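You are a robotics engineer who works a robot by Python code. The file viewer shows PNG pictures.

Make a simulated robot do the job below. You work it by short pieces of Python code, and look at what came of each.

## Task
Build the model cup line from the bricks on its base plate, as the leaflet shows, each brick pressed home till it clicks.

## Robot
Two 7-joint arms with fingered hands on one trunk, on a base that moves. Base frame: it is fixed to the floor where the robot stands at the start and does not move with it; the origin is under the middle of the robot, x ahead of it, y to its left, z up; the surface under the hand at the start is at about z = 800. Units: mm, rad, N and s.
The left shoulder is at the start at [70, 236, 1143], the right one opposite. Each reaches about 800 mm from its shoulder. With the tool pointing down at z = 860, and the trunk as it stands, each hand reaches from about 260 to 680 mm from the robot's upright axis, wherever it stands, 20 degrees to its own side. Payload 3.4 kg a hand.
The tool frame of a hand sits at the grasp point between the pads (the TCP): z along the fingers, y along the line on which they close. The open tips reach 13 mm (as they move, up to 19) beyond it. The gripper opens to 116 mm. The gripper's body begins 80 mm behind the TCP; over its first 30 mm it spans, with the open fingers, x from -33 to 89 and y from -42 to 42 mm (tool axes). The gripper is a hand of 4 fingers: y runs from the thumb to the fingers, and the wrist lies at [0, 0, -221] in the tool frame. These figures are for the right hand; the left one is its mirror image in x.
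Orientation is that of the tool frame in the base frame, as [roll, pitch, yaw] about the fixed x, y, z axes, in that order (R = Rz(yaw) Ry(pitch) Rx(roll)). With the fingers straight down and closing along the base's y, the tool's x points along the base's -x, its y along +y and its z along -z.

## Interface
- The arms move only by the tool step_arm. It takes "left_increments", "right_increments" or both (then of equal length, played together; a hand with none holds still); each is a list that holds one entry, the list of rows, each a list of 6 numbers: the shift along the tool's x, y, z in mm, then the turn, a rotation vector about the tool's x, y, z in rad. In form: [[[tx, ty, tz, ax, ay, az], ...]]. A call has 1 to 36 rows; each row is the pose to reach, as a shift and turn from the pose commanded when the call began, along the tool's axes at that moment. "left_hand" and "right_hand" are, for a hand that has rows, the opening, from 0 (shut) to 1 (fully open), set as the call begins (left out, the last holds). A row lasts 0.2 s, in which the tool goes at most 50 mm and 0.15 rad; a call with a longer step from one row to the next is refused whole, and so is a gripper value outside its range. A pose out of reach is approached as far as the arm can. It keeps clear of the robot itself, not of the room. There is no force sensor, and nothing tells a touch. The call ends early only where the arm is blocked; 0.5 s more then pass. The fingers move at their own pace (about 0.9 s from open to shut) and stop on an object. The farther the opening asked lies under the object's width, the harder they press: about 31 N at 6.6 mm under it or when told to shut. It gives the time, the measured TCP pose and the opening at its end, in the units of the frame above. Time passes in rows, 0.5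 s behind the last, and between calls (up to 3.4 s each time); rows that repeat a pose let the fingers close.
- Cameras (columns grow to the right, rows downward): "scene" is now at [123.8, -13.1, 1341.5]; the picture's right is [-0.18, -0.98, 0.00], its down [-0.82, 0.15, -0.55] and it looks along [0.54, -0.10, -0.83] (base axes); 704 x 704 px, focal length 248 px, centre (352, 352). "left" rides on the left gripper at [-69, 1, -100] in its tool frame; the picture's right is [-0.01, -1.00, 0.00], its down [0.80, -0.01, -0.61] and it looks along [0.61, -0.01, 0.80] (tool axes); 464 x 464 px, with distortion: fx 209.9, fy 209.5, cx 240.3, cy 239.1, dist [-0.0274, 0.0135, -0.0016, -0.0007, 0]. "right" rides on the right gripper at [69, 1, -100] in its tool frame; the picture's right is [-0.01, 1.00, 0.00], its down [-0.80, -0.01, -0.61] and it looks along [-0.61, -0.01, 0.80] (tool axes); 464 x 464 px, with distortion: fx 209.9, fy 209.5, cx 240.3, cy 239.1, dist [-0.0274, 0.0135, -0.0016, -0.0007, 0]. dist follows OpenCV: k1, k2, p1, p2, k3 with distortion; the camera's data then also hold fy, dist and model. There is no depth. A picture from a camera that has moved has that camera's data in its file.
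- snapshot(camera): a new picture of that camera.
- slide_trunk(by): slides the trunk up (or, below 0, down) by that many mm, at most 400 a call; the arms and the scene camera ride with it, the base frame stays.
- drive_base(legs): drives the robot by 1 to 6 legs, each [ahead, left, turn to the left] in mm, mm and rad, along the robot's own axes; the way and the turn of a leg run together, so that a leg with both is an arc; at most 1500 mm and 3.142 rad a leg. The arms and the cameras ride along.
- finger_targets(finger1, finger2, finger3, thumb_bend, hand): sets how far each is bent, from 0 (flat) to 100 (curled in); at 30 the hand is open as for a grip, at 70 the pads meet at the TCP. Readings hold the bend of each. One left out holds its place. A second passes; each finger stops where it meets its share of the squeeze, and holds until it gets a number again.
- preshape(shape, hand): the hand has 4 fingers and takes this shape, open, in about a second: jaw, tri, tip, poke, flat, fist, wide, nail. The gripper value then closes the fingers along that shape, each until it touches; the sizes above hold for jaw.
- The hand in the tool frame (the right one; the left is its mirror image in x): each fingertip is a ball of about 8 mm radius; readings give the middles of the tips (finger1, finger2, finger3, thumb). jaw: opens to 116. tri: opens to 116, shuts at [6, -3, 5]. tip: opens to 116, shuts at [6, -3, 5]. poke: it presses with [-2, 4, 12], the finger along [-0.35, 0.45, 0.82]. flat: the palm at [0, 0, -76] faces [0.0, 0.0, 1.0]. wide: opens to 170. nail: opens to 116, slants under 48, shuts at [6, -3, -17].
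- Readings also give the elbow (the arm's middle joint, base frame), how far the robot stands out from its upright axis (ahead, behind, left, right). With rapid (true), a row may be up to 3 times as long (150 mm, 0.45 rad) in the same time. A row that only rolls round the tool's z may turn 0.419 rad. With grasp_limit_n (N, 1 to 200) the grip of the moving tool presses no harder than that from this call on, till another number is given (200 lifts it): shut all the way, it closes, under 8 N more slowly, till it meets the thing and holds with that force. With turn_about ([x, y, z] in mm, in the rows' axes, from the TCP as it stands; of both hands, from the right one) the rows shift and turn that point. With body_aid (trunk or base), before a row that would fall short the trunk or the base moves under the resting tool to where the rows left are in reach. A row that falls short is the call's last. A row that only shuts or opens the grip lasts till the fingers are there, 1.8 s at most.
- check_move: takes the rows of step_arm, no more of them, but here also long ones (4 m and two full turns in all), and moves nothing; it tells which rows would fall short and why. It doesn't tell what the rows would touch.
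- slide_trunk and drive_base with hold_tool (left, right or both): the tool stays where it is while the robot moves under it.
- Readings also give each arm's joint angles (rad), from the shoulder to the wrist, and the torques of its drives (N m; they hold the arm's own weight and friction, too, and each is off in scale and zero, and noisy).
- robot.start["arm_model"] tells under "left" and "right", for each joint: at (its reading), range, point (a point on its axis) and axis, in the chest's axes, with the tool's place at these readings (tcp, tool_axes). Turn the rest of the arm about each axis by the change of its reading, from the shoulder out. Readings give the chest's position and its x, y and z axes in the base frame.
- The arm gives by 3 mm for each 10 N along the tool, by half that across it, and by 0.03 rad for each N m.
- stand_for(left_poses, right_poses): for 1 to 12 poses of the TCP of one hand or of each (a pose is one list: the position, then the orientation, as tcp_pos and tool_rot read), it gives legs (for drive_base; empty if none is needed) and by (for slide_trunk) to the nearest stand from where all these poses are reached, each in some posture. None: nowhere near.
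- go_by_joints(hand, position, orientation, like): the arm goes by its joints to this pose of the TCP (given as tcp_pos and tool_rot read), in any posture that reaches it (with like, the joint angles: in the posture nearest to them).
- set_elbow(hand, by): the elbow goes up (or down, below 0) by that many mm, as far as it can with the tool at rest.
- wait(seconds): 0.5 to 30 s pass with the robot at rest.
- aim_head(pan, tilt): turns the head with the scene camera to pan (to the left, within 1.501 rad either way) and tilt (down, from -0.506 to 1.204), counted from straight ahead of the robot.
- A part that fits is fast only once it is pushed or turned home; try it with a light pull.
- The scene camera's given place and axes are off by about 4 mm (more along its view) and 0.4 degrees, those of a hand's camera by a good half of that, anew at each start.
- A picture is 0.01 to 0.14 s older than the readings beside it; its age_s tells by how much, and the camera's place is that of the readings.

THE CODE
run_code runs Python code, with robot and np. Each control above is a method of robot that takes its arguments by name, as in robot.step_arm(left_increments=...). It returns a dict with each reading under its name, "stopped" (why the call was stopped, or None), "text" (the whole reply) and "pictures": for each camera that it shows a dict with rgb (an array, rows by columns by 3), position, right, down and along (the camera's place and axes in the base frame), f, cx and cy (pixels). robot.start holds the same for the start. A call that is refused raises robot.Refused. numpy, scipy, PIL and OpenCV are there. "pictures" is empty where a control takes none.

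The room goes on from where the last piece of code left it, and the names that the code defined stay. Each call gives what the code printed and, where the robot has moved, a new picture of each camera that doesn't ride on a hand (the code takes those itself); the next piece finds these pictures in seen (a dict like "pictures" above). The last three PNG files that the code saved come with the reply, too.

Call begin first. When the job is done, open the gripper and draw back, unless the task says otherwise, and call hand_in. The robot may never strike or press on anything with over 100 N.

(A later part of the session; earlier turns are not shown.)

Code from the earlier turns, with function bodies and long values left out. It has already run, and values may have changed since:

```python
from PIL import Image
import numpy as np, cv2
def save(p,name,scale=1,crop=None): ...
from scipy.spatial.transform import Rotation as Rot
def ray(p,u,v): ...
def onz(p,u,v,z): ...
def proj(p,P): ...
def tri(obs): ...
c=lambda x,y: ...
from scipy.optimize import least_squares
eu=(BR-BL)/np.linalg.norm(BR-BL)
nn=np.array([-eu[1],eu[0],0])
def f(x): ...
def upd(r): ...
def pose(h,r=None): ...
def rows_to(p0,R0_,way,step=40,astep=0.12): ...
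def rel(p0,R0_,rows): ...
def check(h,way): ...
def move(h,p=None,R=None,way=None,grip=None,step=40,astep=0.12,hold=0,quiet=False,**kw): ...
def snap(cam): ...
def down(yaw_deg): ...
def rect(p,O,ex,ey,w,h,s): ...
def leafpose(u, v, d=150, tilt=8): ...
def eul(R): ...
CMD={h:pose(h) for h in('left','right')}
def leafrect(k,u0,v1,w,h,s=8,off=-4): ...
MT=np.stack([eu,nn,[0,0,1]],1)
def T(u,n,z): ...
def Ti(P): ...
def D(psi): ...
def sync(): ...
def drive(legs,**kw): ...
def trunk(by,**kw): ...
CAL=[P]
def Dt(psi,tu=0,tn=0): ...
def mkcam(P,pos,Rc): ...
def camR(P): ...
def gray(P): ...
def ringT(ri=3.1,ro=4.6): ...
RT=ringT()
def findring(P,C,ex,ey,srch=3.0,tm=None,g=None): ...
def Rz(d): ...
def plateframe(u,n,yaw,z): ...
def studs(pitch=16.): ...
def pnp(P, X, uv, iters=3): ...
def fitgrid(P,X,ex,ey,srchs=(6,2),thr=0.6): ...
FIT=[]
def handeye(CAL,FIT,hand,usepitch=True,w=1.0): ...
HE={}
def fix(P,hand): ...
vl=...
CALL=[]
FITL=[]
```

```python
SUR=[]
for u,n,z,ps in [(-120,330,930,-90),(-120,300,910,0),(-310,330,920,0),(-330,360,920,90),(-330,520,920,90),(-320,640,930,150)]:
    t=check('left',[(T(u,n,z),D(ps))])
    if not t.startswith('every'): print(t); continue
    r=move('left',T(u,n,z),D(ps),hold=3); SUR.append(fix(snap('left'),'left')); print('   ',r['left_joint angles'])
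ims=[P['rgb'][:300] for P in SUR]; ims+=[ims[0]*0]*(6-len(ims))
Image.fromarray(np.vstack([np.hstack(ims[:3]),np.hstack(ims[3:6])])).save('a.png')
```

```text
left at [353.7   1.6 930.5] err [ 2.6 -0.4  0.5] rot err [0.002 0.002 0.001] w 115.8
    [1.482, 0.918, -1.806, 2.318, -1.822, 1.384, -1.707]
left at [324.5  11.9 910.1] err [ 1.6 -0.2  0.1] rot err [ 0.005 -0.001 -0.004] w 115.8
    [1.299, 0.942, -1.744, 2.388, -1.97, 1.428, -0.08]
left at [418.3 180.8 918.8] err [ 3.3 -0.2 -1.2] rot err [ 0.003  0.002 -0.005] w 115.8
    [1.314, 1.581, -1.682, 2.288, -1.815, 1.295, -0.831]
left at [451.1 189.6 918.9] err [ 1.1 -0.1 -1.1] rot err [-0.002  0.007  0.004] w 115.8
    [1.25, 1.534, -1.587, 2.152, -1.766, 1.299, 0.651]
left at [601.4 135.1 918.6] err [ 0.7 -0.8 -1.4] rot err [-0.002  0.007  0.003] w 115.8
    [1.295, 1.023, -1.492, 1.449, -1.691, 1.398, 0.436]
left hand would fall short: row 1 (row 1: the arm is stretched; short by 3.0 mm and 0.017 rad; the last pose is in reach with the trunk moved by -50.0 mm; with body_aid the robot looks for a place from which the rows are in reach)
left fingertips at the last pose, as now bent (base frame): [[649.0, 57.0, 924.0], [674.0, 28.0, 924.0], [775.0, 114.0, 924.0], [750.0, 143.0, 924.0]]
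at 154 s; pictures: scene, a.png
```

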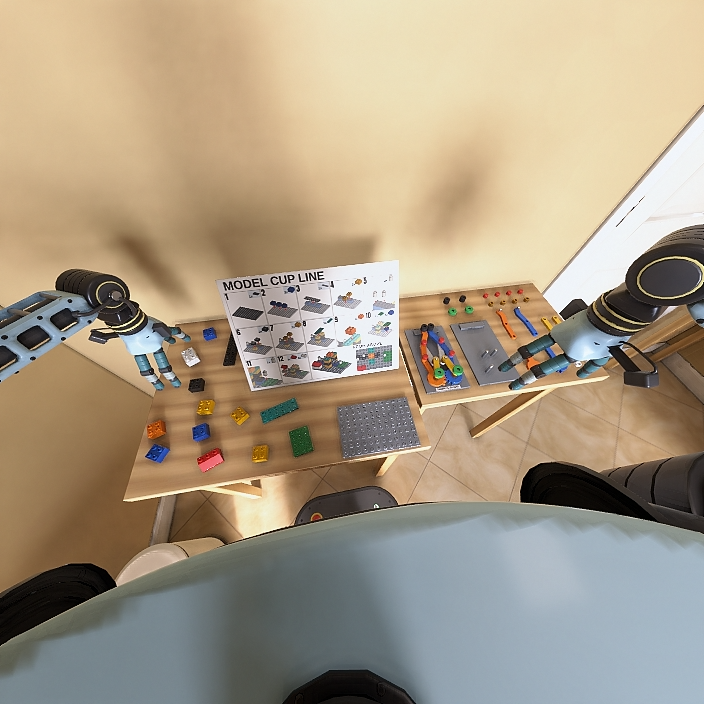

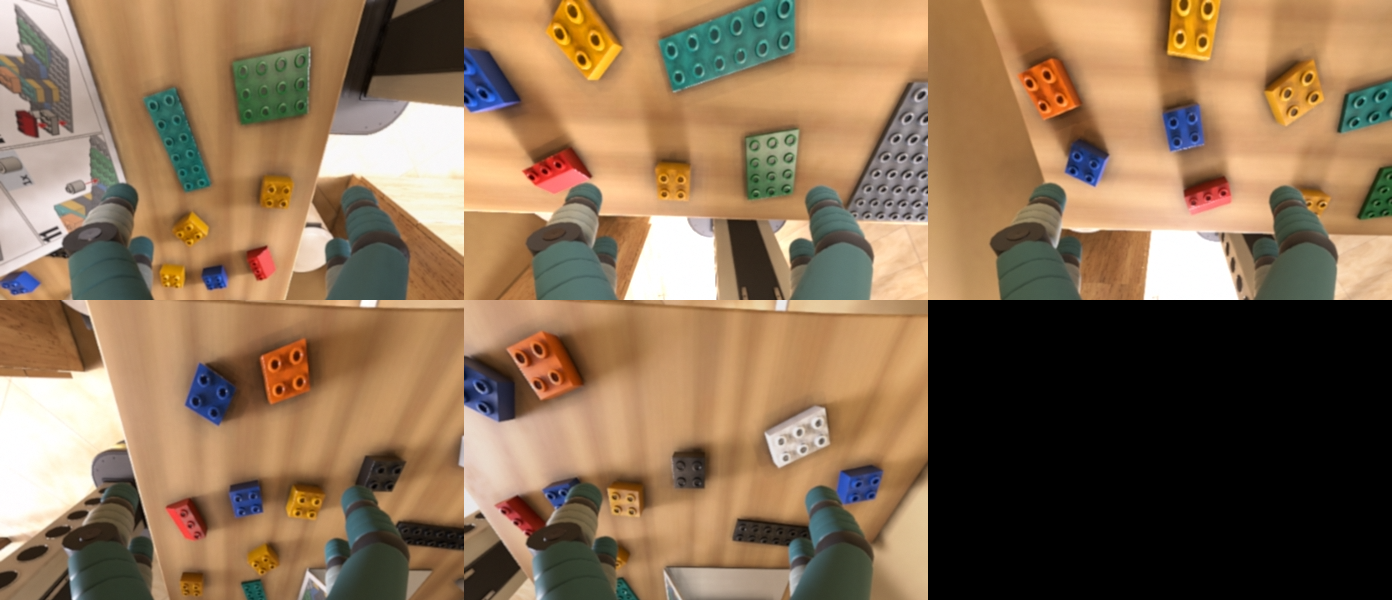

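```python
def grid(a,b): return np.array([((i-(a-1)/2)*16,(j-(b-1)/2)*16,0.) for i in range(a) for j in range(b)])
SHAPE={'22':grid(2,2),'62':grid(6,2),'82':grid(8,2),'34':grid(3,4),'32':grid(3,2),'slope':grid(3,1)+[0,8,0],'cup':grid(1,1)}
SIZE={'22':(2,2,19.2),'62':(6,2,6.4),'82':(8,2,6.4),'34':(3,4,6.4),'32':(3,2,19.2),'slope':(3,2,19.2),'cup':(1,1,19.2),'base':(12,8,6.4)}
def scoremap(P,C,half,s=3.):
    tm=cv2.resize(RT,(33,33),interpolation=cv2.INTER_AREA)
    h=int(half*s)+16; a=np.arange(-h,h+1)/s; xs,ys=np.meshgrid(a,a)
    uv=proj(P,(C+xs[...,None]*eu+ys[...,None]*nn).reshape(-1,3)).reshape(xs.shape+(2,)).astype(np.float32)
    im=cv2.remap(gray(P),uv[...,0],uv[...,1],cv2.INTER_CUBIC,borderMode=cv2.BORDER_REPLICATE)
    return cv2.matchTemplate(im,tm,cv2.TM_CCOEFF_NORMED),h-16
def coarse(P,typ,u,n,z,rng=14,yaws=None):
    S=SHAPE[typ]; s=3.; half=np.linalg.norm(S,axis=1).max()+rng+2
    m,h=scoremap(P,T(u,n,z),half); best=(-9,)
    k=int(rng*s)
    for yaw in (np.arange(-180,180,2.) if yaws is None else yaws):
        Q=S@Rz(yaw).T; acc=0
        for q in Q:
            ix,iy=int(round(h+q[0]*s)),int(round(h+q[1]*s)); acc=acc+m[iy-k:iy+k+1,ix-k:ix+k+1]
        iy,ix=np.unravel_index(acc.argmax(),acc.shape)
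        if acc[iy,ix]/len(S)>best[0]: best=(acc[iy,ix]/len(S),u+(ix-k)/s,n+(iy-k)/s,yaw)
    return best
def fitbrick(Ps,typ,u,n,z,yaw,freez=True,thr=0.5,srch=2.5):
    S=SHAPE[typ]; x=np.array([u,n,z,yaw],float)
    W=lambda x:T(*x[:3])+S@(MT@Rz(x[3])).T
    for it in range(2):
        obs=[]
        for P in Ps:
            for k,X in enumerate(W(x)):
                a=findring(P,X,eu,nn,srch)
                if a is not None and a[1]>thr: obs.append((P,k,a[0]))
        if not obs: return None,0,0
        def f(y):
            X=W(y); return np.r_[np.concatenate([proj(P,X[k])[0]-uv for P,k,uv in obs]),(y[2]-z)*(0.02 if freez else 100),(y[3]-yaw)*1e-3]
        s=least_squares(f,x,loss='soft_l1',f_scale=0.7); x=s.x
    return x,len(obs),float(np.sqrt(np.mean(s.fun[:-2]**2)))
ZS=812.2
guess={'green':('34',0,(272,85),0),'teal':('62',0,(177,140),0),'y1':('22',0,(277,190),1),'y2':('22',2,(370,90),1),'y3':('22',3,(305,200),1),'b1':('22',2,(255,127),1),'b2':('22',3,(209,93),1),'orange':('22',3,(285,70),1),'k1':('22',4,(225,168),1),'white':('32',4,(335,134),1),'b3':('22',4,(398,184),1),'red':('slope',2,(279,191),1),'kplate':('82',4,(322,232),0)}
BR_={}
for nme,(typ,v,px,tall) in guess.items():
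    z=ZS+12.8*tall; g=Ti(onz(SUR[v],*px,z))
    b=coarse(SUR[v],typ,g[0],g[1],z,yaws=np.arange(-44,46,2.) if typ=='22' else np.arange(-90,90,2.))
    x,k,e=fitbrick(SUR,typ,b[1],b[2],z,b[3]); BR_[nme]=(typ,x)
    print(nme,np.round(b,2),x,k,round(e,2))
```

```text
green [  0.48 -55.78 303.83   8.  ] [-55.513 304.272 815.478   8.634] 17 0.57
teal [   0.77 -104.85  393.73   16.  ] [-104.619  392.767  813.084   15.546] 30 0.46
y1 [   0.75 -151.48  291.43   -2.  ] [-151.408  291.311  826.164   -3.525] 8 0.38
y2 [   0.77 -206.98  394.94   38.  ] [-205.854  395.05   823.131   38.547] 11 0.59
y3 [   0.73 -292.7   432.07   -6.  ] [-293.345  433.674  825.475   -8.198] 11 0.98
b1 [   0.71 -298.08  369.6    12.  ] [-297.551  369.275  823.901   12.981] 7 0.64
b2 [   0.72 -390.19  334.81  -28.  ] [-390.639  335.086  823.459  -27.455] 8 1.17
orange [   0.82 -405.62  394.41   18.  ] [-406.192  394.982  822.377   18.145] 9 1.11
k1 [   0.44 -331.09  507.23    0.  ] [-330.345  507.482  824.107   -1.5  ] 2 0.0
white [   0.78 -358.64  605.07  -62.  ] [-358.203  605.707  823.145  -61.889] 7 0.27
b3 [   0.71 -313.7   683.46   12.  ] [-313.189  684.35   824.121   13.03 ] 4 0.06
red [   0.4  -267.14  299.98   22.  ] [-265.956  297.95   824.38    21.606] 8 0.48
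kplate [   0.41 -241.34  622.39   84.  ] [-239.467  623.526  809.726   83.74 ] 13 0.2
at 154 s; pictures: none, as the robot has not moved
```

```python
move('left',T(-300,440,930),D(90))
def ft(h,**k):
    r=upd(robot.finger_targets(hand=h,**k)); print(r[h+'_bend'],r[h+'_fingertips'],r[h+'_gripper_width'],r['stopped']); return r
ims=[]
ft('left',finger1=55,thumb_bend=55,finger2=10,finger3=10); ims.append(snap('left')['rgb'])
ft('left',finger2=0,finger3=0); ims.append(snap('left')['rgb'])
ft('left',finger2=100,finger3=100); ims.append(snap('left')['rgb'])
ft('left',finger2=20,finger3=20)
Image.fromarray(np.hstack(ims)).save('a.png')
```

```text
left at [517.2 133.6 929.6] err [ 1.9 -0.9 -0.4] rot err [-0.001  0.001  0.001] w 115.8
[52.0, 10.0, 10.0, 55.0] [[-19.7, 35.0, 6.0], [19.1, 85.5, -5.5], [18.8, -84.2, -4.8], [-19.0, -30.4, 5.2]] 49.0 None
[55.0, 0.0, 0.0, 55.0] [[-18.9, 29.8, 5.7], [18.9, 92.2, -10.9], [18.8, -91.2, -11.4], [-19.0, -30.4, 5.2]] 44.9 None
[55.0, 54.0, 54.0, 55.0] [[-18.9, 29.8, 5.7], [19.5, 29.6, 10.6], [19.0, -29.7, 11.1], [-19.0, -30.4, 5.2]] 44.9 None
[55.0, 22.0, 22.0, 55.0] [[-18.9, 29.8, 5.7], [20.3, 73.8, 0.6], [18.5, -73.5, 1.4], [-19.0, -30.4, 5.2]] 44.9 None
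at 160 s; pictures: scene, a.png
```

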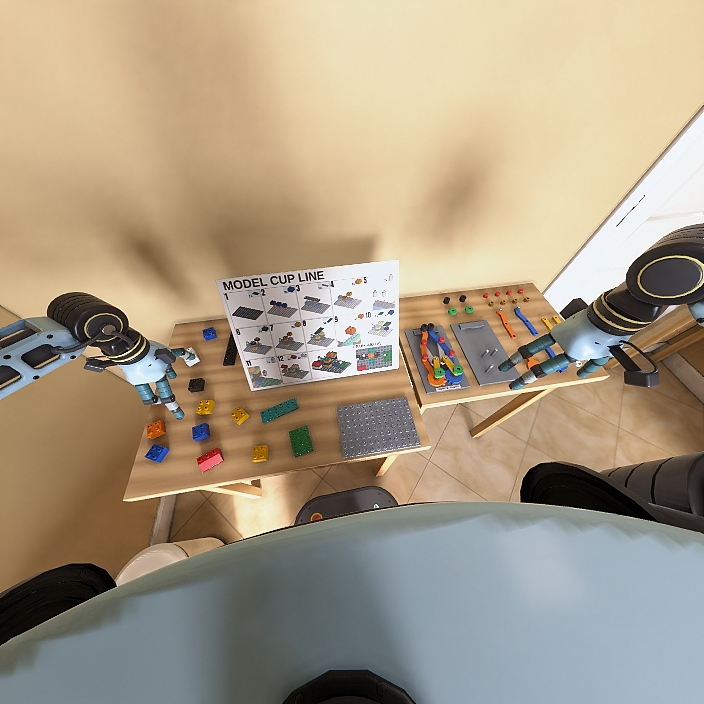

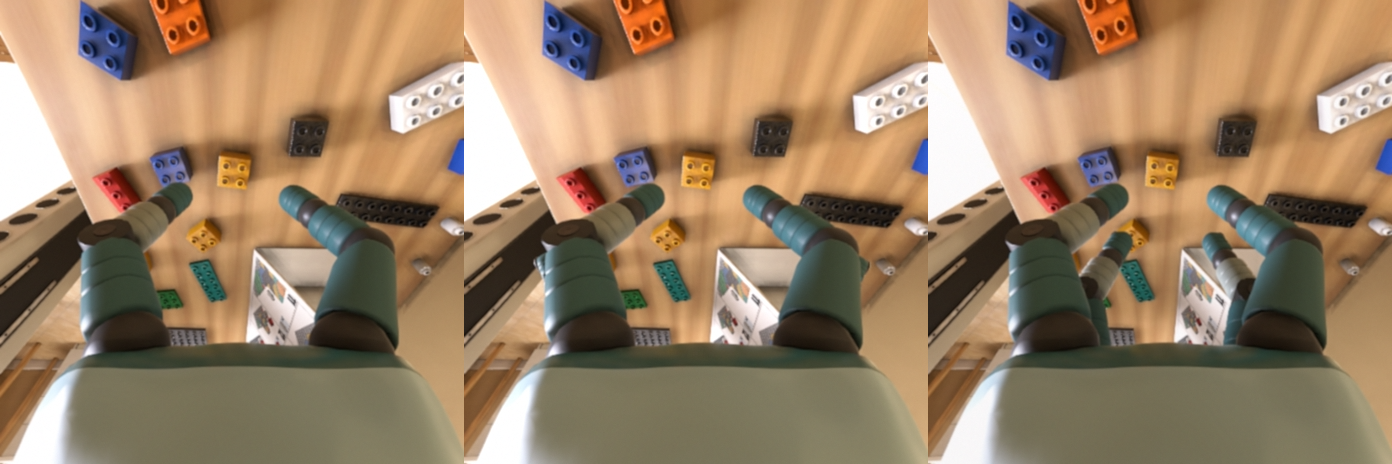

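```python
move('left',T(-395,490,870),D(90),grip=0.3,hold=2)
for z in (830,822,819,817,815,813,811,809,815,830):
    r=move('left',T(-395,490,z),step=8,hold=2,quiet=True)
    print(z,Ti(r['left_tcp_pos']),np.array(r['left_fingertips'])[:,2],r['left_gripper_width'],r['left_joint torques'])
```

```text
left at [594.5 206.7 867.7] err [ 0.2 -0.5 -2.3] rot err [-0.002  0.004  0.002] w 35.1
830 [-395.241  492.141  829.1  ] [4.4 3.4 4.1 5. ] 35.1 [9.97, 3.05, 5.67, 1.06, -0.09, -0.01, -0.1]
822 [-395.147  490.688  821.8  ] [4.4 3.4 4.1 5. ] 35.1 [10.1, 3.14, 5.82, 1.52, -0.07, -0.04, -0.05]
819 [-395.073  491.67   818.9  ] [4.4 3.4 4.1 5. ] 35.1 [10.43, 3.22, 5.73, 1.71, -0.07, -0.13, 0.02]
817 [-395.443  492.706  816.2  ] [4.4 3.4 4.1 5. ] 35.1 [10.26, 3.32, 5.72, 1.37, -0.03, -0.05, -0.02]
815 [-395.403  490.809  813.5  ] [4.4 3.4 4.1 5. ] 35.1 [9.61, 3.72, 4.97, 1.58, 0.02, 0.04, -0.06]
813 [-396.58   491.132  813.7  ] [4.4 3.4 4.1 5. ] 35.6 [9.1, 3.05, 4.78, 0.94, 0.11, 0.06, -0.06]
811 [-396.418  490.977  813.8  ] [5.2 4.2 4.1 5. ] 34.6 [7.0, 0.75, 3.2, 1.62, 0.52, -0.19, -0.05]
809 [-396.486  491.165  813.8  ] [5.2 4.2 4.8 5. ] 34.6 [5.26, 1.75, 2.52, 2.05, 0.18, -0.19, -0.06]
815 [-395.631  491.152  814.3  ] [4.7 5.6 4.7 5. ] 35.3 [10.73, 3.37, 5.54, 1.44, 0.1, -0.01, -0.09]
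830 [-394.232  492.288  828.4  ] [5.1 5.6 4.7 5. ] 34.9 [11.14, 3.54, 5.32, 1.33, 0.13, 0.08, -0.12]
at 171 s; pictures: scene
```

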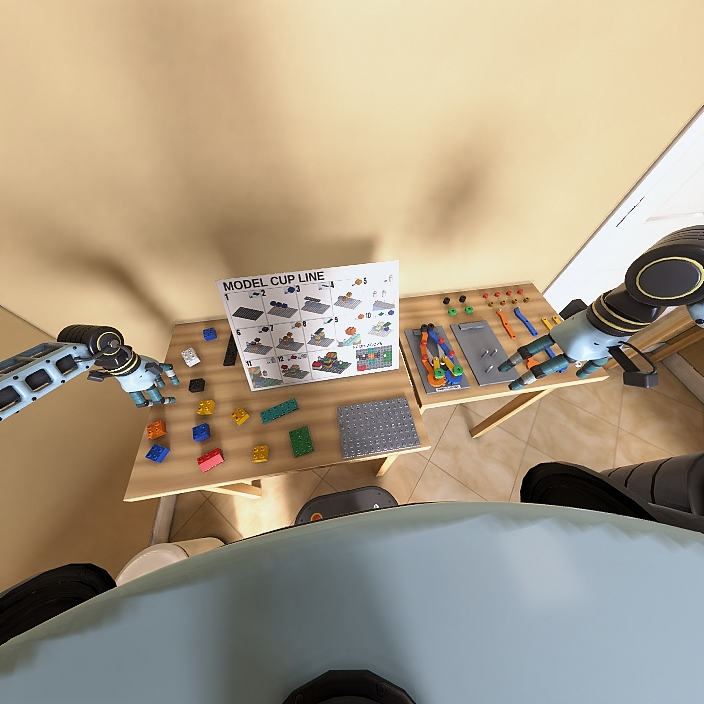

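```python
ZT=801.0; SH=4.5
PL=dict(u=139.0,n=306.6,yaw=-1.78)
def PF(): return T(PL['u'],PL['n'],ZT+6.4),MT@Rz(PL['yaw'])
def PW(i,j,h=0):
    c0,Rp=PF(); return c0+Rp@np.array([(i-6)*16,(j-4)*16,h])
def PD(psi): return D(psi+PL['yaw'])
def findplate(P,srchs=(6,2),mask=None,setit=True):
    c0,Rp=PF(); X=c0+(studs()+[0,0,SH])@Rp.T
    if mask is not None: X=X[mask]
    Q,ks,uv,e=fitgrid(P,X,Rp[:,0],Rp[:,1],srchs)
    Rd=camR(P)@camR(Q).T; c1=P['position']+Rd@(c0-Q['position']); R1=MT.T@Rd@Rp
    g=Ti(c1); yaw=np.degrees(np.arctan2(R1[1,0],R1[0,0]))
    print('plate',g,round(yaw,2),'studs',len(ks),'rms',round(float(np.sqrt((e**2).mean())),2))
    if setit: PL.update(u=g[0],n=g[1],yaw=yaw)
    return Q
move('left',way=[(T(-395,490,930),D(90)),(T(-200,330,950),D(90)),(PW(6,4,70),PD(90))],grip=0.41,hold=2)
P=fix(snap('left'),'left'); findplate(P); save(P,'a.png',2)
```

```text
left at [ 244.7 -236.   875.3] err [ 2.7 -2.  -2.1] rot err [ 0.001 -0.002  0.004] w 47.3
plate [139.873 306.482 806.645] -2.12 studs 74 rms 0.17
at 175 s; pictures: scene, a.png
```

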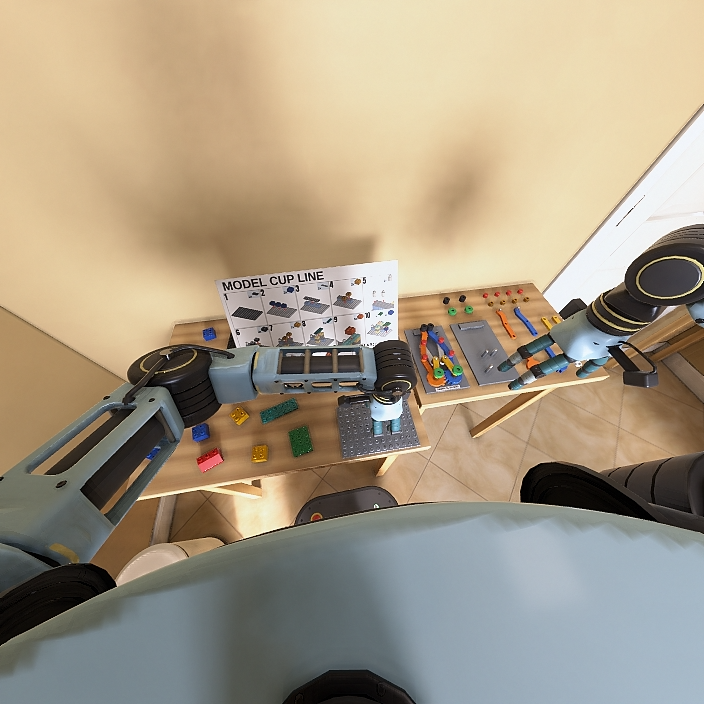

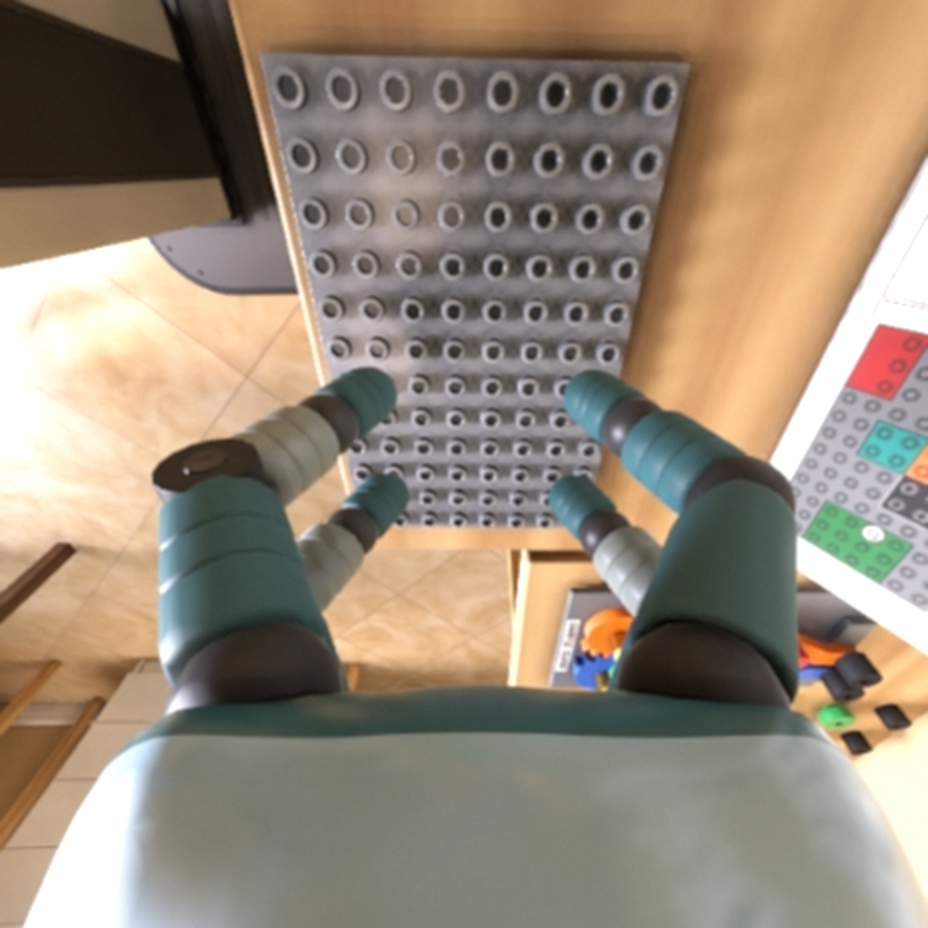

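```python
c0=PW(6,4,0); R_=PD(90)
for z in (832,826,823,821.5):
    r=move('left',[c0[0],c0[1],z],R_,step=10,hold=2,quiet=True); print(z,Ti(r['left_tcp_pos']),r['left_joint torques'])
p=CMD['left'][0]
r=move('left',p+T(-8,10,0),step=3,hold=2); P=fix(snap('left'),'left'); save(P,'a.png',2)
PL0=dict(PL); PL['u']-=7; PL['n']+=9
try: findplate(P,(7,2))
except Exception as e: print(e)
print(r['left_joint torques'])
```

```text
832 [141.683 308.842 830.7  ] [9.4, -3.59, 5.56, 3.09, -0.03, -0.01, -0.07]
826 [140.829 308.855 824.4  ] [9.66, -3.47, 5.38, 3.21, -0.05, 0.0, -0.06]
823 [142.1  307.08 823.3 ] [8.46, -2.25, 4.18, 3.13, 0.15, -0.01, -0.14]
821.5 [141.455 307.698 823.4  ] [7.78, -2.29, 3.83, 2.55, 0.24, -0.05, -0.09]
left at [ 253.7 -232.9  824.4] err [ 0.  -2.3  2.9] rot err [-0.004 -0.005 -0.   ] w 46.8
plate [134.556 309.978 807.482] -2.43 studs 72 rms 0.26
[8.86, -0.72, 2.31, 0.8, -0.3, 0.61, -0.04]
at 181 s; pictures: scene, a.png
```

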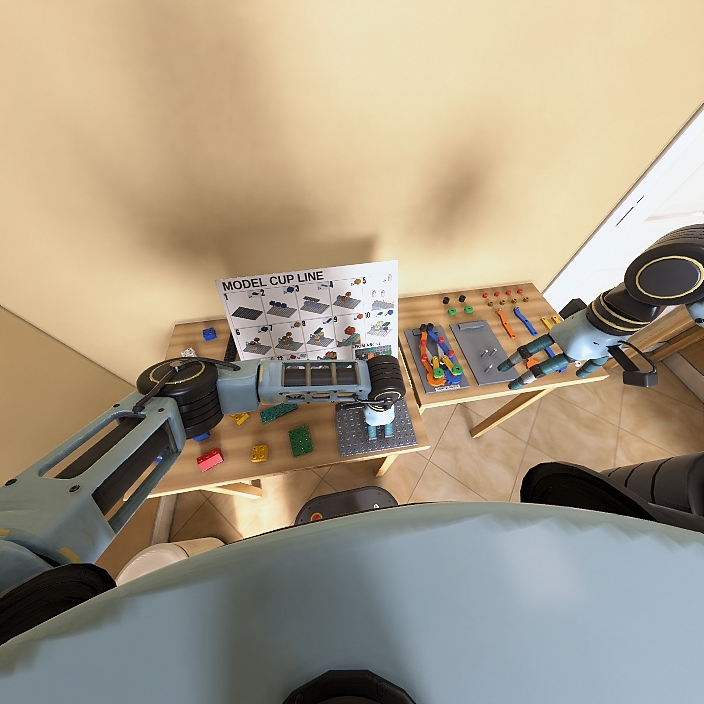

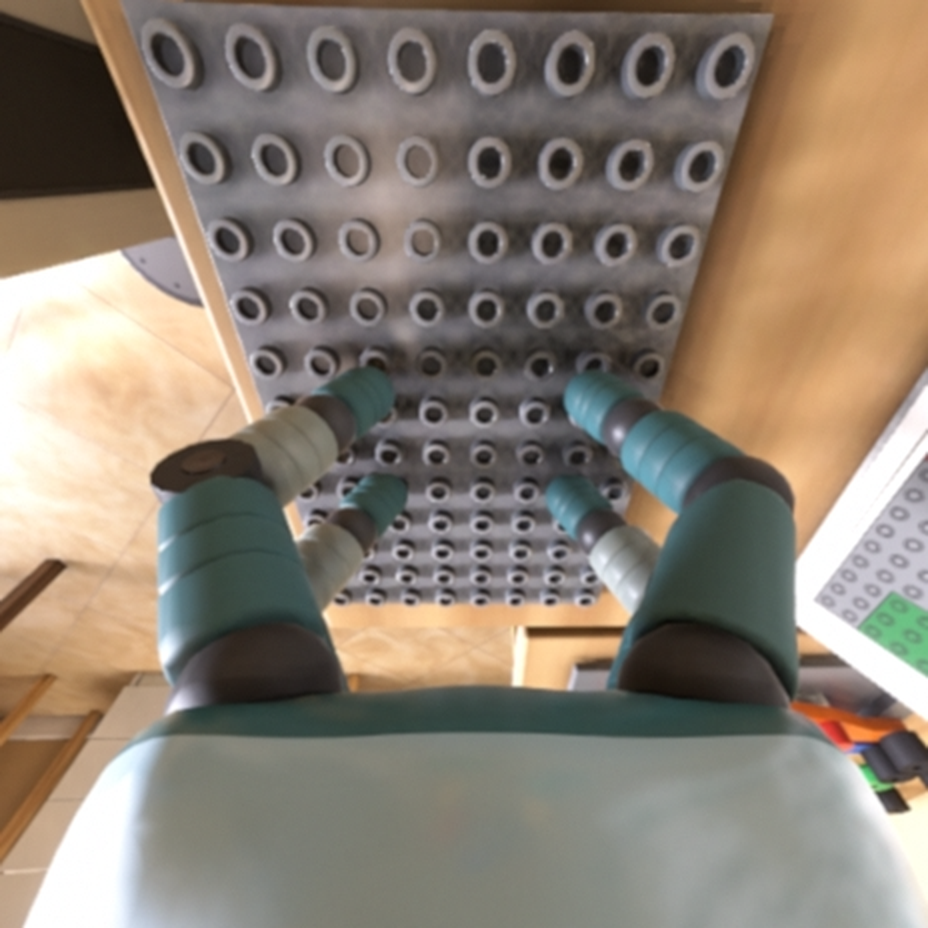

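```python
p=CMD['left'][0]
r=move('left',p+T(-16,23,0),step=3,hold=2); print(r['left_joint torques'])
p=CMD['left'][0]
r=move('left',p+T(1,-1,4),step=3,hold=1)
r=move('left',p+T(0,0,60),step=15,hold=2)
P=fix(snap('left'),'left'); save(P,'a.png',2)
PL['u']-=16; PL['n']+=22
findplate(P,(7,2))
def overlay(P,segs,name,scale=3,crop=(0,0,464,464),pts=None):
    x0,y0,x1,y1=crop
    im=np.array(Image.fromarray(P['rgb']).crop(crop).resize((int((x1-x0)*scale),int((y1-y0)*scale)),Image.BICUBIC))
    for poly,col in segs:
        uv=(proj(P,poly)+0.5-[x0,y0])*scale-0.5
        cv2.polylines(im,[np.round(uv*16).astype(np.int32)],False,col,1,cv2.LINE_AA,4)
    if name: Image.fromarray(im).save(name)
    return im
def line(a,b,n=8): return np.linspace(a,b,n)
def circle(C,R,r=4.7):
    t=np.linspace(0,2*np.pi,25); return C+r*(np.cos(t)[:,None]*R[:,0]+np.sin(t)[:,None]*R[:,1])
def wire(typ,C,R,col=(0,255,0),studs_=True):
    # C = centre of the bottom face
    a,b,h=SIZE[typ]; a=a*8-0.1;b=b*8-0.1; out=[]
    W=lambda x,y,z:C+R@np.array([x,y,z])
    if typ=='cup':
        out+=[(circle(W(0,0,0),R,7.9),col),(circle(W(0,0,h),R,7.9),col)]
    else:
        cs=[(-a,-b),(a,-b),(a,b),(-a,b)]
        for k in range(4):
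            p,q=cs[k],cs[(k+1)%4]
            out+=[(line(W(*p,0),W(*q,0)),col),(line(W(*p,h),W(*q,h)),col),(line(W(*p,0),W(*p,h)),col)]
    if studs_:
        for s in (SHAPE[typ] if typ!='base' else studs()): out.append((circle(W(s[0],s[1],h+SH),R),col))
    return out
c0,Rp=PF(); Q=findplate(P,(2,),setit=False)
overlay(Q,wire('base',c0-[0,0,6.4],Rp),'a.png',3,(60,0,420,320));
```

```text
left at [ 281.2 -225.9  823.3] err [ 0.5 -2.6  1.8] rot err [ 0.001 -0.002  0.002] w 47.3
[9.41, 0.31, 3.37, 1.18, -0.59, 0.53, -0.03]
left at [ 280.4 -226.8  824. ] err [ 0.9 -2.9 -1.5] rot err [ 0.006 -0.002  0.001] w 47.7
left at [ 282.7 -224.4  882.4] err [ 2.  -1.1  0.9] rot err [ 0.004 -0.001  0.001] w 47.5
plate [121.936 329.53  808.695] -2.94 studs 72 rms 0.16
plate [121.936 329.531 808.674] -2.94 studs 73 rms 0.16
at 187 s; pictures: scene, a.png
```

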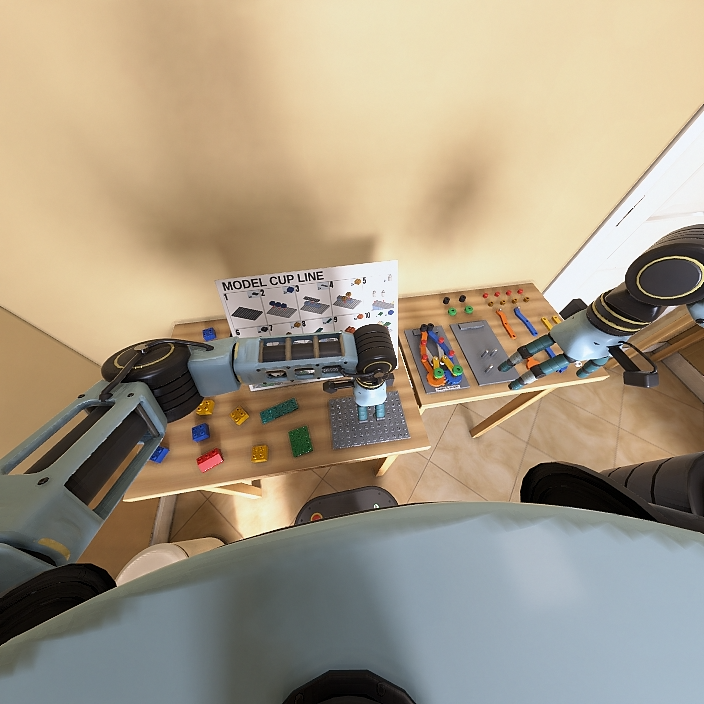

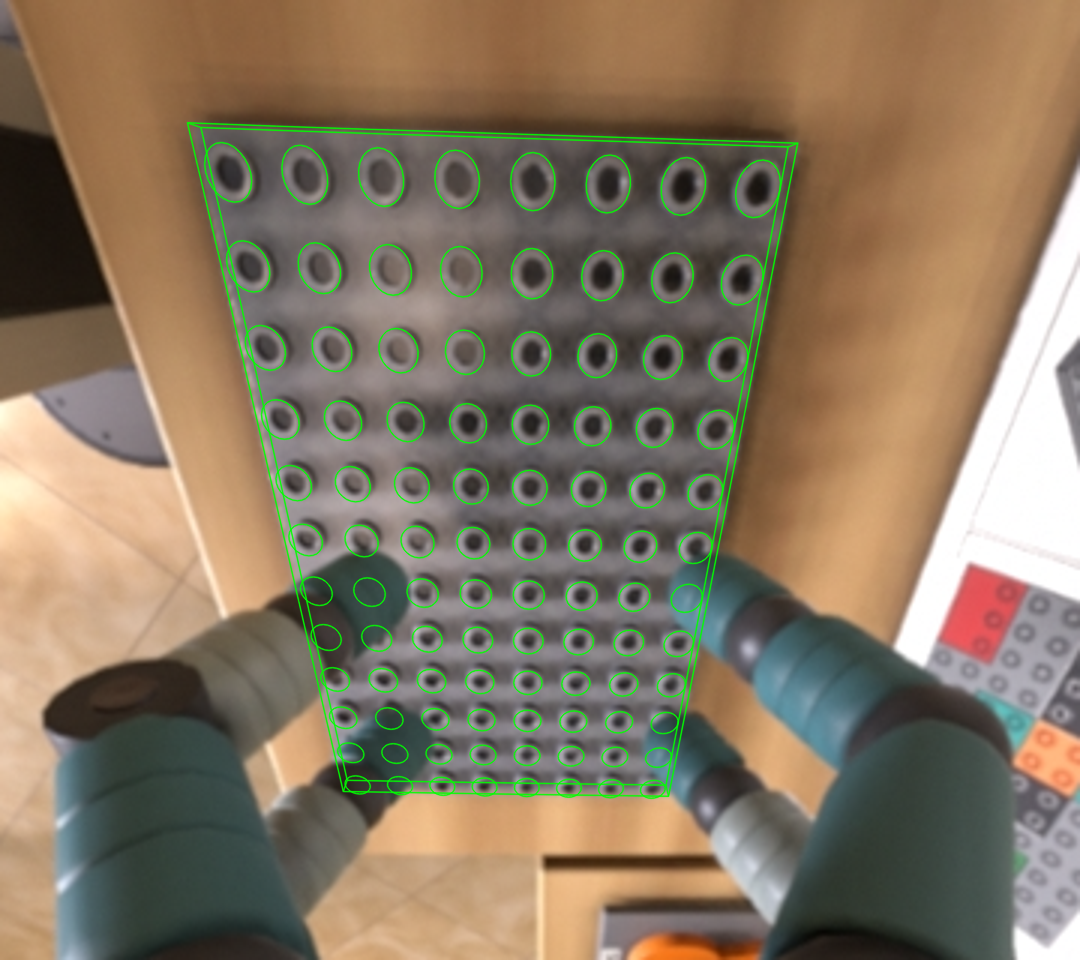

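```python
H='left'
GX={'left':-19.0,'right':19.0}
def fingers(h,pinch=None,free=None,tries=3,quiet=False):
    k={}
    if pinch is not None: k.update(finger1=pinch,thumb_bend=pinch)
    if free is not None: k.update(finger2=free,finger3=free)
    last=None
    for t in range(tries):
        r=upd(robot.finger_targets(hand=h,**k)); b=np.array(r[h+'_bend'])
        ok=(pinch is None or abs(b[[0,3]]-pinch).max()<=1) and (free is None or abs(b[[1,2]]-free).max()<=2)
        if ok or (last is not None and abs(b-last).max()<=1): break
        last=b
    if not quiet: print('bend',b,'tips',r[h+'_fingertips'])
    return r
def look(h): return fix(snap(h),h)
def brickpose(x,typ):
    return T(x[0],x[1],x[2]-SH-SIZE[typ][2]),MT@Rz(x[3])
def grasp_tcp(h,x,typ,psi,gh=13.5,off=(0,0),gx=None):
    # TCP so that the pinch is at the brick's middle, gh above its bottom
    C,Rb=brickpose(x,typ); R=D(x[3]+psi); gx=GX[h] if gx is None else gx
    return C+Rb@np.array([off[0],off[1],gh])-R@np.array([gx,0,5.]),R
def locate(h,name,z=None,show=None,coarse_=False,thr=0.45,yr=10):
    typ,x=BR_[name]; P=look(h); z=ZT+SIZE[typ][2]+SH if z is None else z
    if coarse_:
        b=coarse(P,typ,x[0],x[1],z,rng=7,yaws=x[3]+np.arange(-yr,yr+1,2.)); x=np.array([b[1],b[2],z,b[3]])
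    y,k,e=fitbrick([P],typ,x[0],x[1],z,x[3],freez=False,thr=thr)
    print(name,y,'rings',k,'rms',round(e,2))
    if y is not None: BR_[name]=(typ,y)
    if show:
        C,Rb=brickpose(BR_[name][1],typ); uv=proj(P,C+[0,0,10])[0].astype(int); w=110
        x0,y0=np.clip(uv-w,0,464-2*w)
        overlay(P,wire(typ,C,Rb),show,4,(x0,y0,x0+2*w,y0+2*w))
    return P
typ,x=BR_['b1']; x[2]=ZT+19.2+SH
p,R=grasp_tcp(H,x,typ,0)
move(H,way=[(CMD[H][0]+[0,0,50],CMD[H][1]),(p+[0,0,110],R)])
fingers(H,54,10)
move(H,p+[0,0,40],R,hold=2)
P=locate(H,'b1',show='a.png',coarse_=True)
```

```text
left at [430.9 157.2 929.7] err [ 1.9 -1.   0.2] rot err [-0.005  0.003 -0.003] w 47.5
bend [54. 10. 10. 54.] tips [[-19.6, 31.6, 4.7], [18.8, 84.2, -3.4], [18.7, -84.3, -5.3], [-18.7, -31.5, 4.8]]
left at [428.8 157.7 857.9] err [-0.2 -0.5 -1.6] rot err [-0.003  0.004 -0.001] w 47.9
b1 [-296.132  368.529  824.7     12.831] rings 4 rms 0.07
at 194 s; pictures: scene, a.png
```

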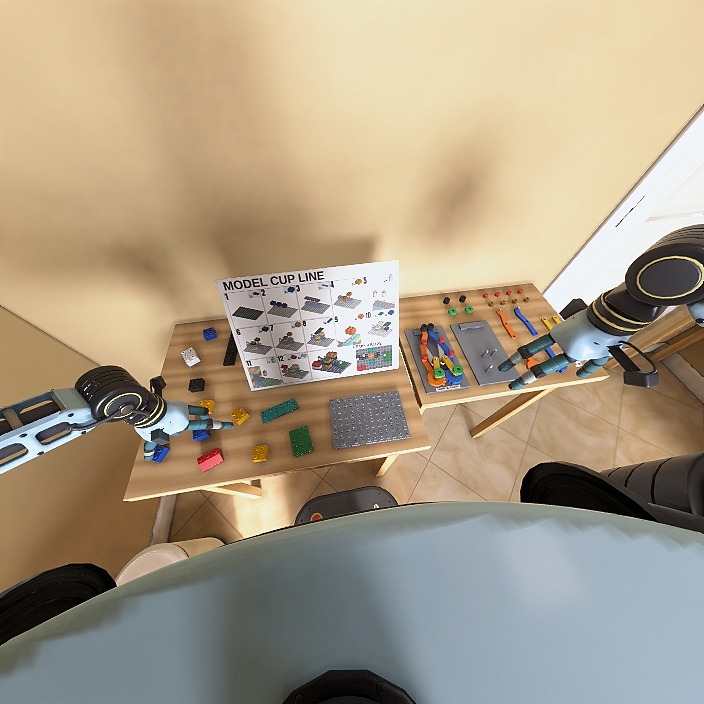

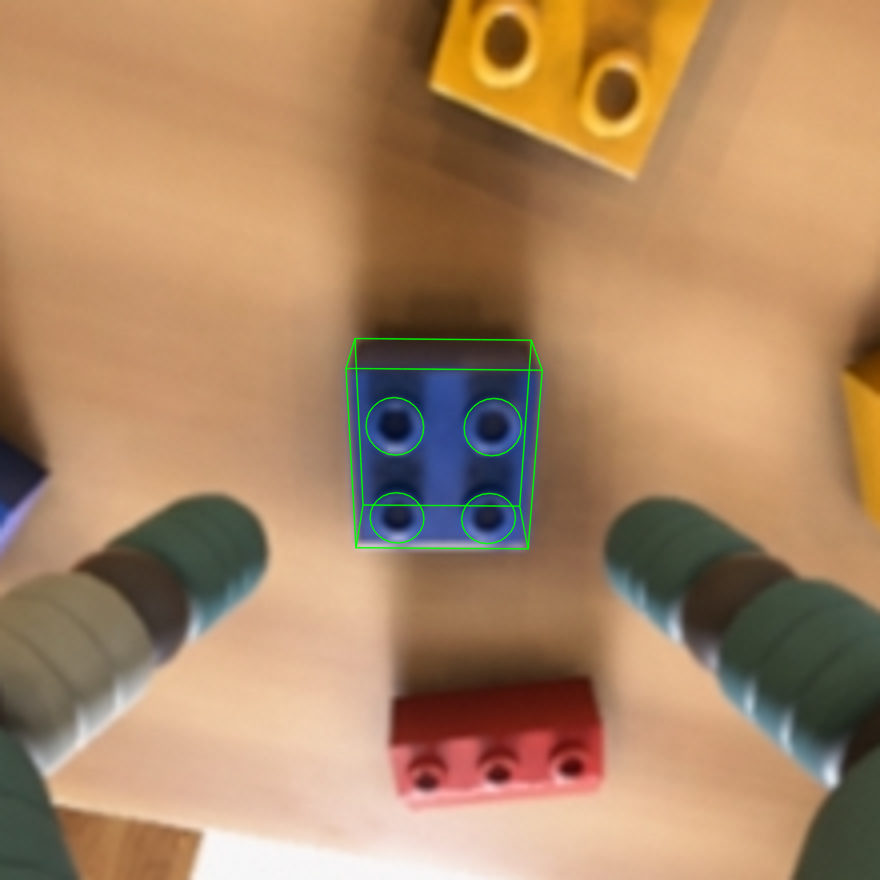

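```python
t,Rc=HE['left']; PT=mkcam(CALL[1],t,Rc)
def onx(u,v,x):
    o,d=ray(PT,u,v); return o+d*(x-o[0])/d[0]
print('bend30',onx(225/2.5,590/2.5,-30),onx(292/2.5,512/2.5,-19),onx(303/2.5,492/2.5,-19),onx(318/2.5,860/2.5,-19))
print('bend53',onx(205/2,466/2,-30),onx(333/2,420/2,-19),onx(366/2,396/2,-19),onx(255/2,690/2,-19))
print('right side',onx(738/2,500/2,-19),onx(625/2,425/2,-19),onx(594/2,400/2,-19))
P=look(H); Q=mkcam(P,t,Rc)
segs=[]
for y in (31.5,-31.5):
    C=np.array([-19,y,5.]); d=C-t; d/=np.linalg.norm(d); a=np.cross(d,[0,1,0]); a/=np.linalg.norm(a); b=np.cross(d,a)
    segs.append((circle(C,np.stack([a,b,d],1),8),(0,255,0)))
overlay(Q,segs,'a.png',3,(40,130,440,380));
```

```text
bend30 [-30.     50.444 -48.753] [-19.     64.944  -6.758] [-19.     66.827   2.56 ] [-19.     28.616 -79.202]
bend53 [-30.     47.151 -47.001] [-19.     37.334 -11.932] [-19.     31.908   1.438] [-19.     28.436 -79.451]
right side [-19.    -50.393 -42.27 ] [-19.    -35.858 -13.496] [-19.    -30.975  -0.05 ]
at 194 s; pictures: a.png
```

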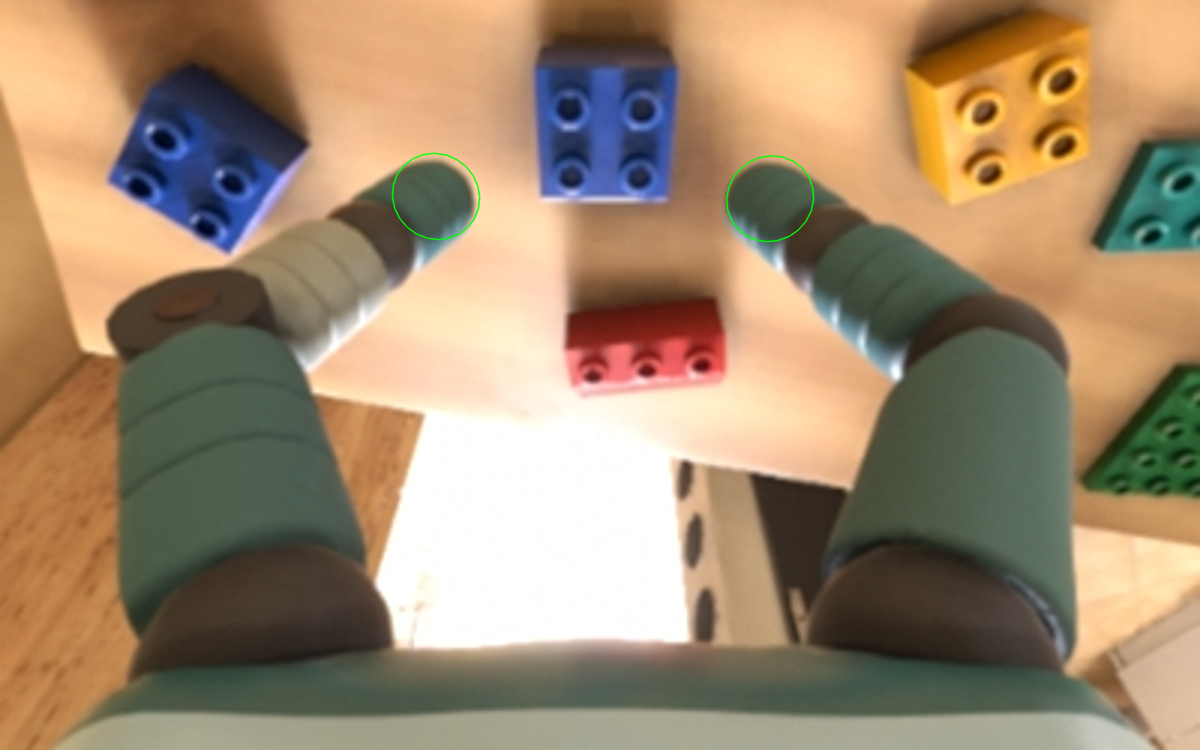

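```python
def tipyz(b): return np.interp(b,[0,10,22,30,50,55,59,65,70],[92,85,73.7,66,37,30,24,15,8]),np.interp(b,[0,10,22,30,70],[-11,-5,1,5,5])
def fingerpts(x,s,b):
    y,z=tipyz(b); B=np.array([28.,-82]); Tp=np.array([y,z]); d=np.linalg.norm(Tp-B); L1,L2=43.,55.
    d=min(d,L1+L2-.01); a=(L1*L1-L2*L2+d*d)/(2*d); hh=np.sqrt(L1*L1-a*a); e=(Tp-B)/np.linalg.norm(Tp-B)
    K=B+a*e+hh*np.array([e[1],-e[0]])
    pts=[(x,s*q[0],q[1],r) for q,r in zip(np.linspace(Tp,K,12),np.linspace(8,11,12))]+[(x,s*q[0],q[1],12.5) for q in np.linspace(K,B,7)]
    return pts
def handpts(h,pinch,free):
    g=GX[h]; sg=np.sign(g); pts=[]
    for s in(1,-1): pts+=fingerpts(g,s,pinch)+fingerpts(-g,s,free)
    for x in np.linspace(-23,23,4):
        for y in np.linspace(-32,32,5):
            for z in (-86,-105,-118): pts.append((x,y,z,10))
    for x in (45,60,79):
        for y in (-22,0,22):
            for z in (-95,-115): pts.append((sg*x,y,z,11))
    for z in (-140,-160,-180,-200): pts.append((0,0,z,40))
    pts.append((0,0,-221,50))
    return np.array(pts)
BUILT={}  # name -> (typ,i,j,h,yaw)
def obstacles(skip=()):
    ob=[]
    for nme,(typ,x) in BR_.items():
        if nme in skip or nme in BUILT: continue
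        a,b,hh=SIZE[typ]; ob.append((nme,T(x[0],x[1],ZT),MT@Rz(x[3]),a*8,b*8,hh+SH))
    c0,Rp=PF()
    for nme,(typ,i,j,h0,yaw) in BUILT.items():
        if nme in skip: continue
        a,b,hh=SIZE[typ]; ob.append((nme,PW(i,j,h0),Rp@Rz(yaw),a*8,b*8,hh+SH))
    return ob
LB=np.array([463.,803]);LT=np.array([614.,1070])
def clearance(h,p,R,pinch,free,skip=(),top=3):
    hp=handpts(h,pinch,free); W=p+hp[:,:3]@R.T; out=[]
    for nme,C,Rb,a,b,hh in obstacles(skip):
        q=(W-C)@Rb-[0,0,hh/2]; dd=np.abs(q)-[a,b,hh/2]
        d=np.linalg.norm(np.maximum(dd,0),axis=1)+np.minimum(dd.max(1),0)-hp[:,3]; out.append((round(float(d.min()),1),nme))
    q=Ti(W); e=(LT-LB)/np.linalg.norm(LT-LB); s=np.clip((q[:,1:]-LB)@e,0,np.linalg.norm(LT-LB))
    d2=np.linalg.norm(q[:,1:]-LB-s[:,None]*e,axis=1); du=np.maximum(np.maximum(-183-q[:,0],q[:,0]-243),0)
    out.append((round(float((np.hypot(d2,du)-hp[:,3]).min()),1),'leaflet'))
    out.append((round(float((765-q[:,1]-hp[:,3]).min()),1),'wall'))
    return sorted(out)[:top]
BR_.update(c1=('cup',np.array([-221,717,824.7,0.])),c2=('cup',np.array([-147,717,824.7,0.])),c3=('cup',np.array([-18,684,824.7,0.])),k2=('22',np.array([75,702,824.7,0.])),b4=('22',np.array([151,698,824.7,0.])),y4=('22',np.array([222,703,824.7,0.])))
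def options(h,name,psis=(0,90,180,-90),frees=(0,20,40,54),pinch=54,gh=13.5):
    typ,x=BR_[name]
    for psi in psis:
        p,R=grasp_tcp(h,x,typ,psi,gh)
        print(psi,round(psi+x[3]),[(f,clearance(h,p,R,pinch,f,(name,),1)[0]) for f in frees])
options(H,'b1')
```

```text
0 13 [(0, (1.0, 'b2')), (20, (11.4, 'b2')), (40, (16.4, 'red')), (54, (9.5, 'red'))]
90 103 [(0, (-1.0, 'red')), (20, (-8.1, 'red')), (40, (-3.8, 'red')), (54, (4.5, 'y3'))]
180 193 [(0, (-2.2, 'orange')), (20, (0.6, 'orange')), (40, (17.0, 'y3')), (54, (-1.4, 'y3'))]
-90 -77 [(0, (6.1, 'y3')), (20, (6.1, 'y3')), (40, (6.1, 'y3')), (54, (6.1, 'y3'))]
at 194 s; pictures: none, as the robot has not moved
```

```python
def rel_in_tool(P,C,Rb):
    p,R=P['tcp']; return R.T@(C-p),R.T@Rb
def descend(h,name,psi,gh=13.5,off=(0,0),gx=None,tol=0.6,show='a.png',thr=0.45):
    typ,x=BR_[name]; p,R=grasp_tcp(h,x,typ,psi,gh,off,gx)
    bias=CMD[h][0]-pose(h)[0]
    move(h,p+bias+[0,0,12],R,step=15,hold=1,quiet=True)
    move(h,p+bias,R,step=6,hold=3,quiet=True)
    for it in range(4):
        P=locate(h,name,show=show,thr=thr); typ,x=BR_[name]; p,R=grasp_tcp(h,x,typ,psi,gh,off,gx)
        e=p-P['tcp'][0]; ey=np.degrees(Rot.from_matrix(R@P['tcp'][1].T).as_rotvec()[2]); print('  off',R.T@e,round(ey,2))
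        if (np.abs(e[:2]).max()<tol and abs(e[2])<1.0 and abs(ey)<0.7) or it==3: break
        move(h,CMD[h][0]+e*[1,1,0.7],Rz(ey)@CMD[h][1],hold=3,quiet=True)
    return P
fingers(H,54,38)
P=descend(H,'b1',0)
r=fingers(H,70,None,tries=1); print(r['text'])
P=locate(H,'b1',show='b.png')
```

```text
bend [54. 38. 38. 54.] tips [[-19.6, 31.6, 4.7], [19.9, 55.3, 4.4], [18.7, -54.8, 5.4], [-18.7, -31.5, 4.8]]
b1 [-297.59   369.342  824.7     12.807] rings 4 rms 0.09
  off [0.211 0.481 0.4  ] -0.11
bend [48. 38. 38. 74.] tips [[-19.2, 38.8, 8.9], [19.9, 55.3, 4.4], [18.7, -54.8, 5.4], [-18.8, -1.8, 2.4]]
time: 199.7
left_tcp_pos: [429.2, 155.7, 822.6]
left_tool_rot: [-3.14, 0.001, 3.021]
left_gripper_width: 27.0
left_shape: fingers
left_bend: [48.0, 38.0, 38.0, 74.0]
left_fingertips: [[-19.2, 38.8, 8.9], [19.9, 55.3, 4.4], [18.7, -54.8, 5.4], [-18.8, -1.8, 2.4]]
left_joint angles: [1.203, 1.333, -1.841, 2.065, -1.984, 1.07, -0.494]
left_joint torques: [4.74, 3.8, 3.57, 1.42, -0.18, 0.59, -0.07]
left_elbow: [306.1, 389.1, 1200.1]
right_tcp_pos: [123.9, -491.9, 1047.6]
right_tool_rot: [3.141, -0.002, 2.797]
right_gripper_width: 114.9
right_shape: jaw
right_bend: [30.0, 30.0, 30.0, 30.0]
right_fingertips: [[18.2, 65.7, 5.5], [-18.8, 65.7, 4.0], [-19.0, -66.1, 4.0], [18.0, -66.2, 3.3]]
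right_joint angles: [1.569, 1.955, -1.449, 2.396, 1.66, -1.653, -1.129]
right_joint torques: [2.43, -0.13, 5.49, -0.2, -0.04, -0.13, -0.03]
right_elbow: [-178.2, -494.9, 1243.0]
trunk travel left (down, up): [-747.0, 193.0]
robot x, y, heading: [-5.5, -24.0, -0.346]
stands out: [441.0, 263.0, 562.0, 565.0]
chest position: [-3.0, -25.5, 1238.1]
chest axes: [[0.9402, -0.3406, -0.0009], [0.3406, 0.9402, 0.001], [0.0005, -0.0013, 1.0]]
head pan, tilt: [-0.176, 0.983]
b1 None rings 0 rms 0
at 200 s; pictures: scene, a.png, b.png
```

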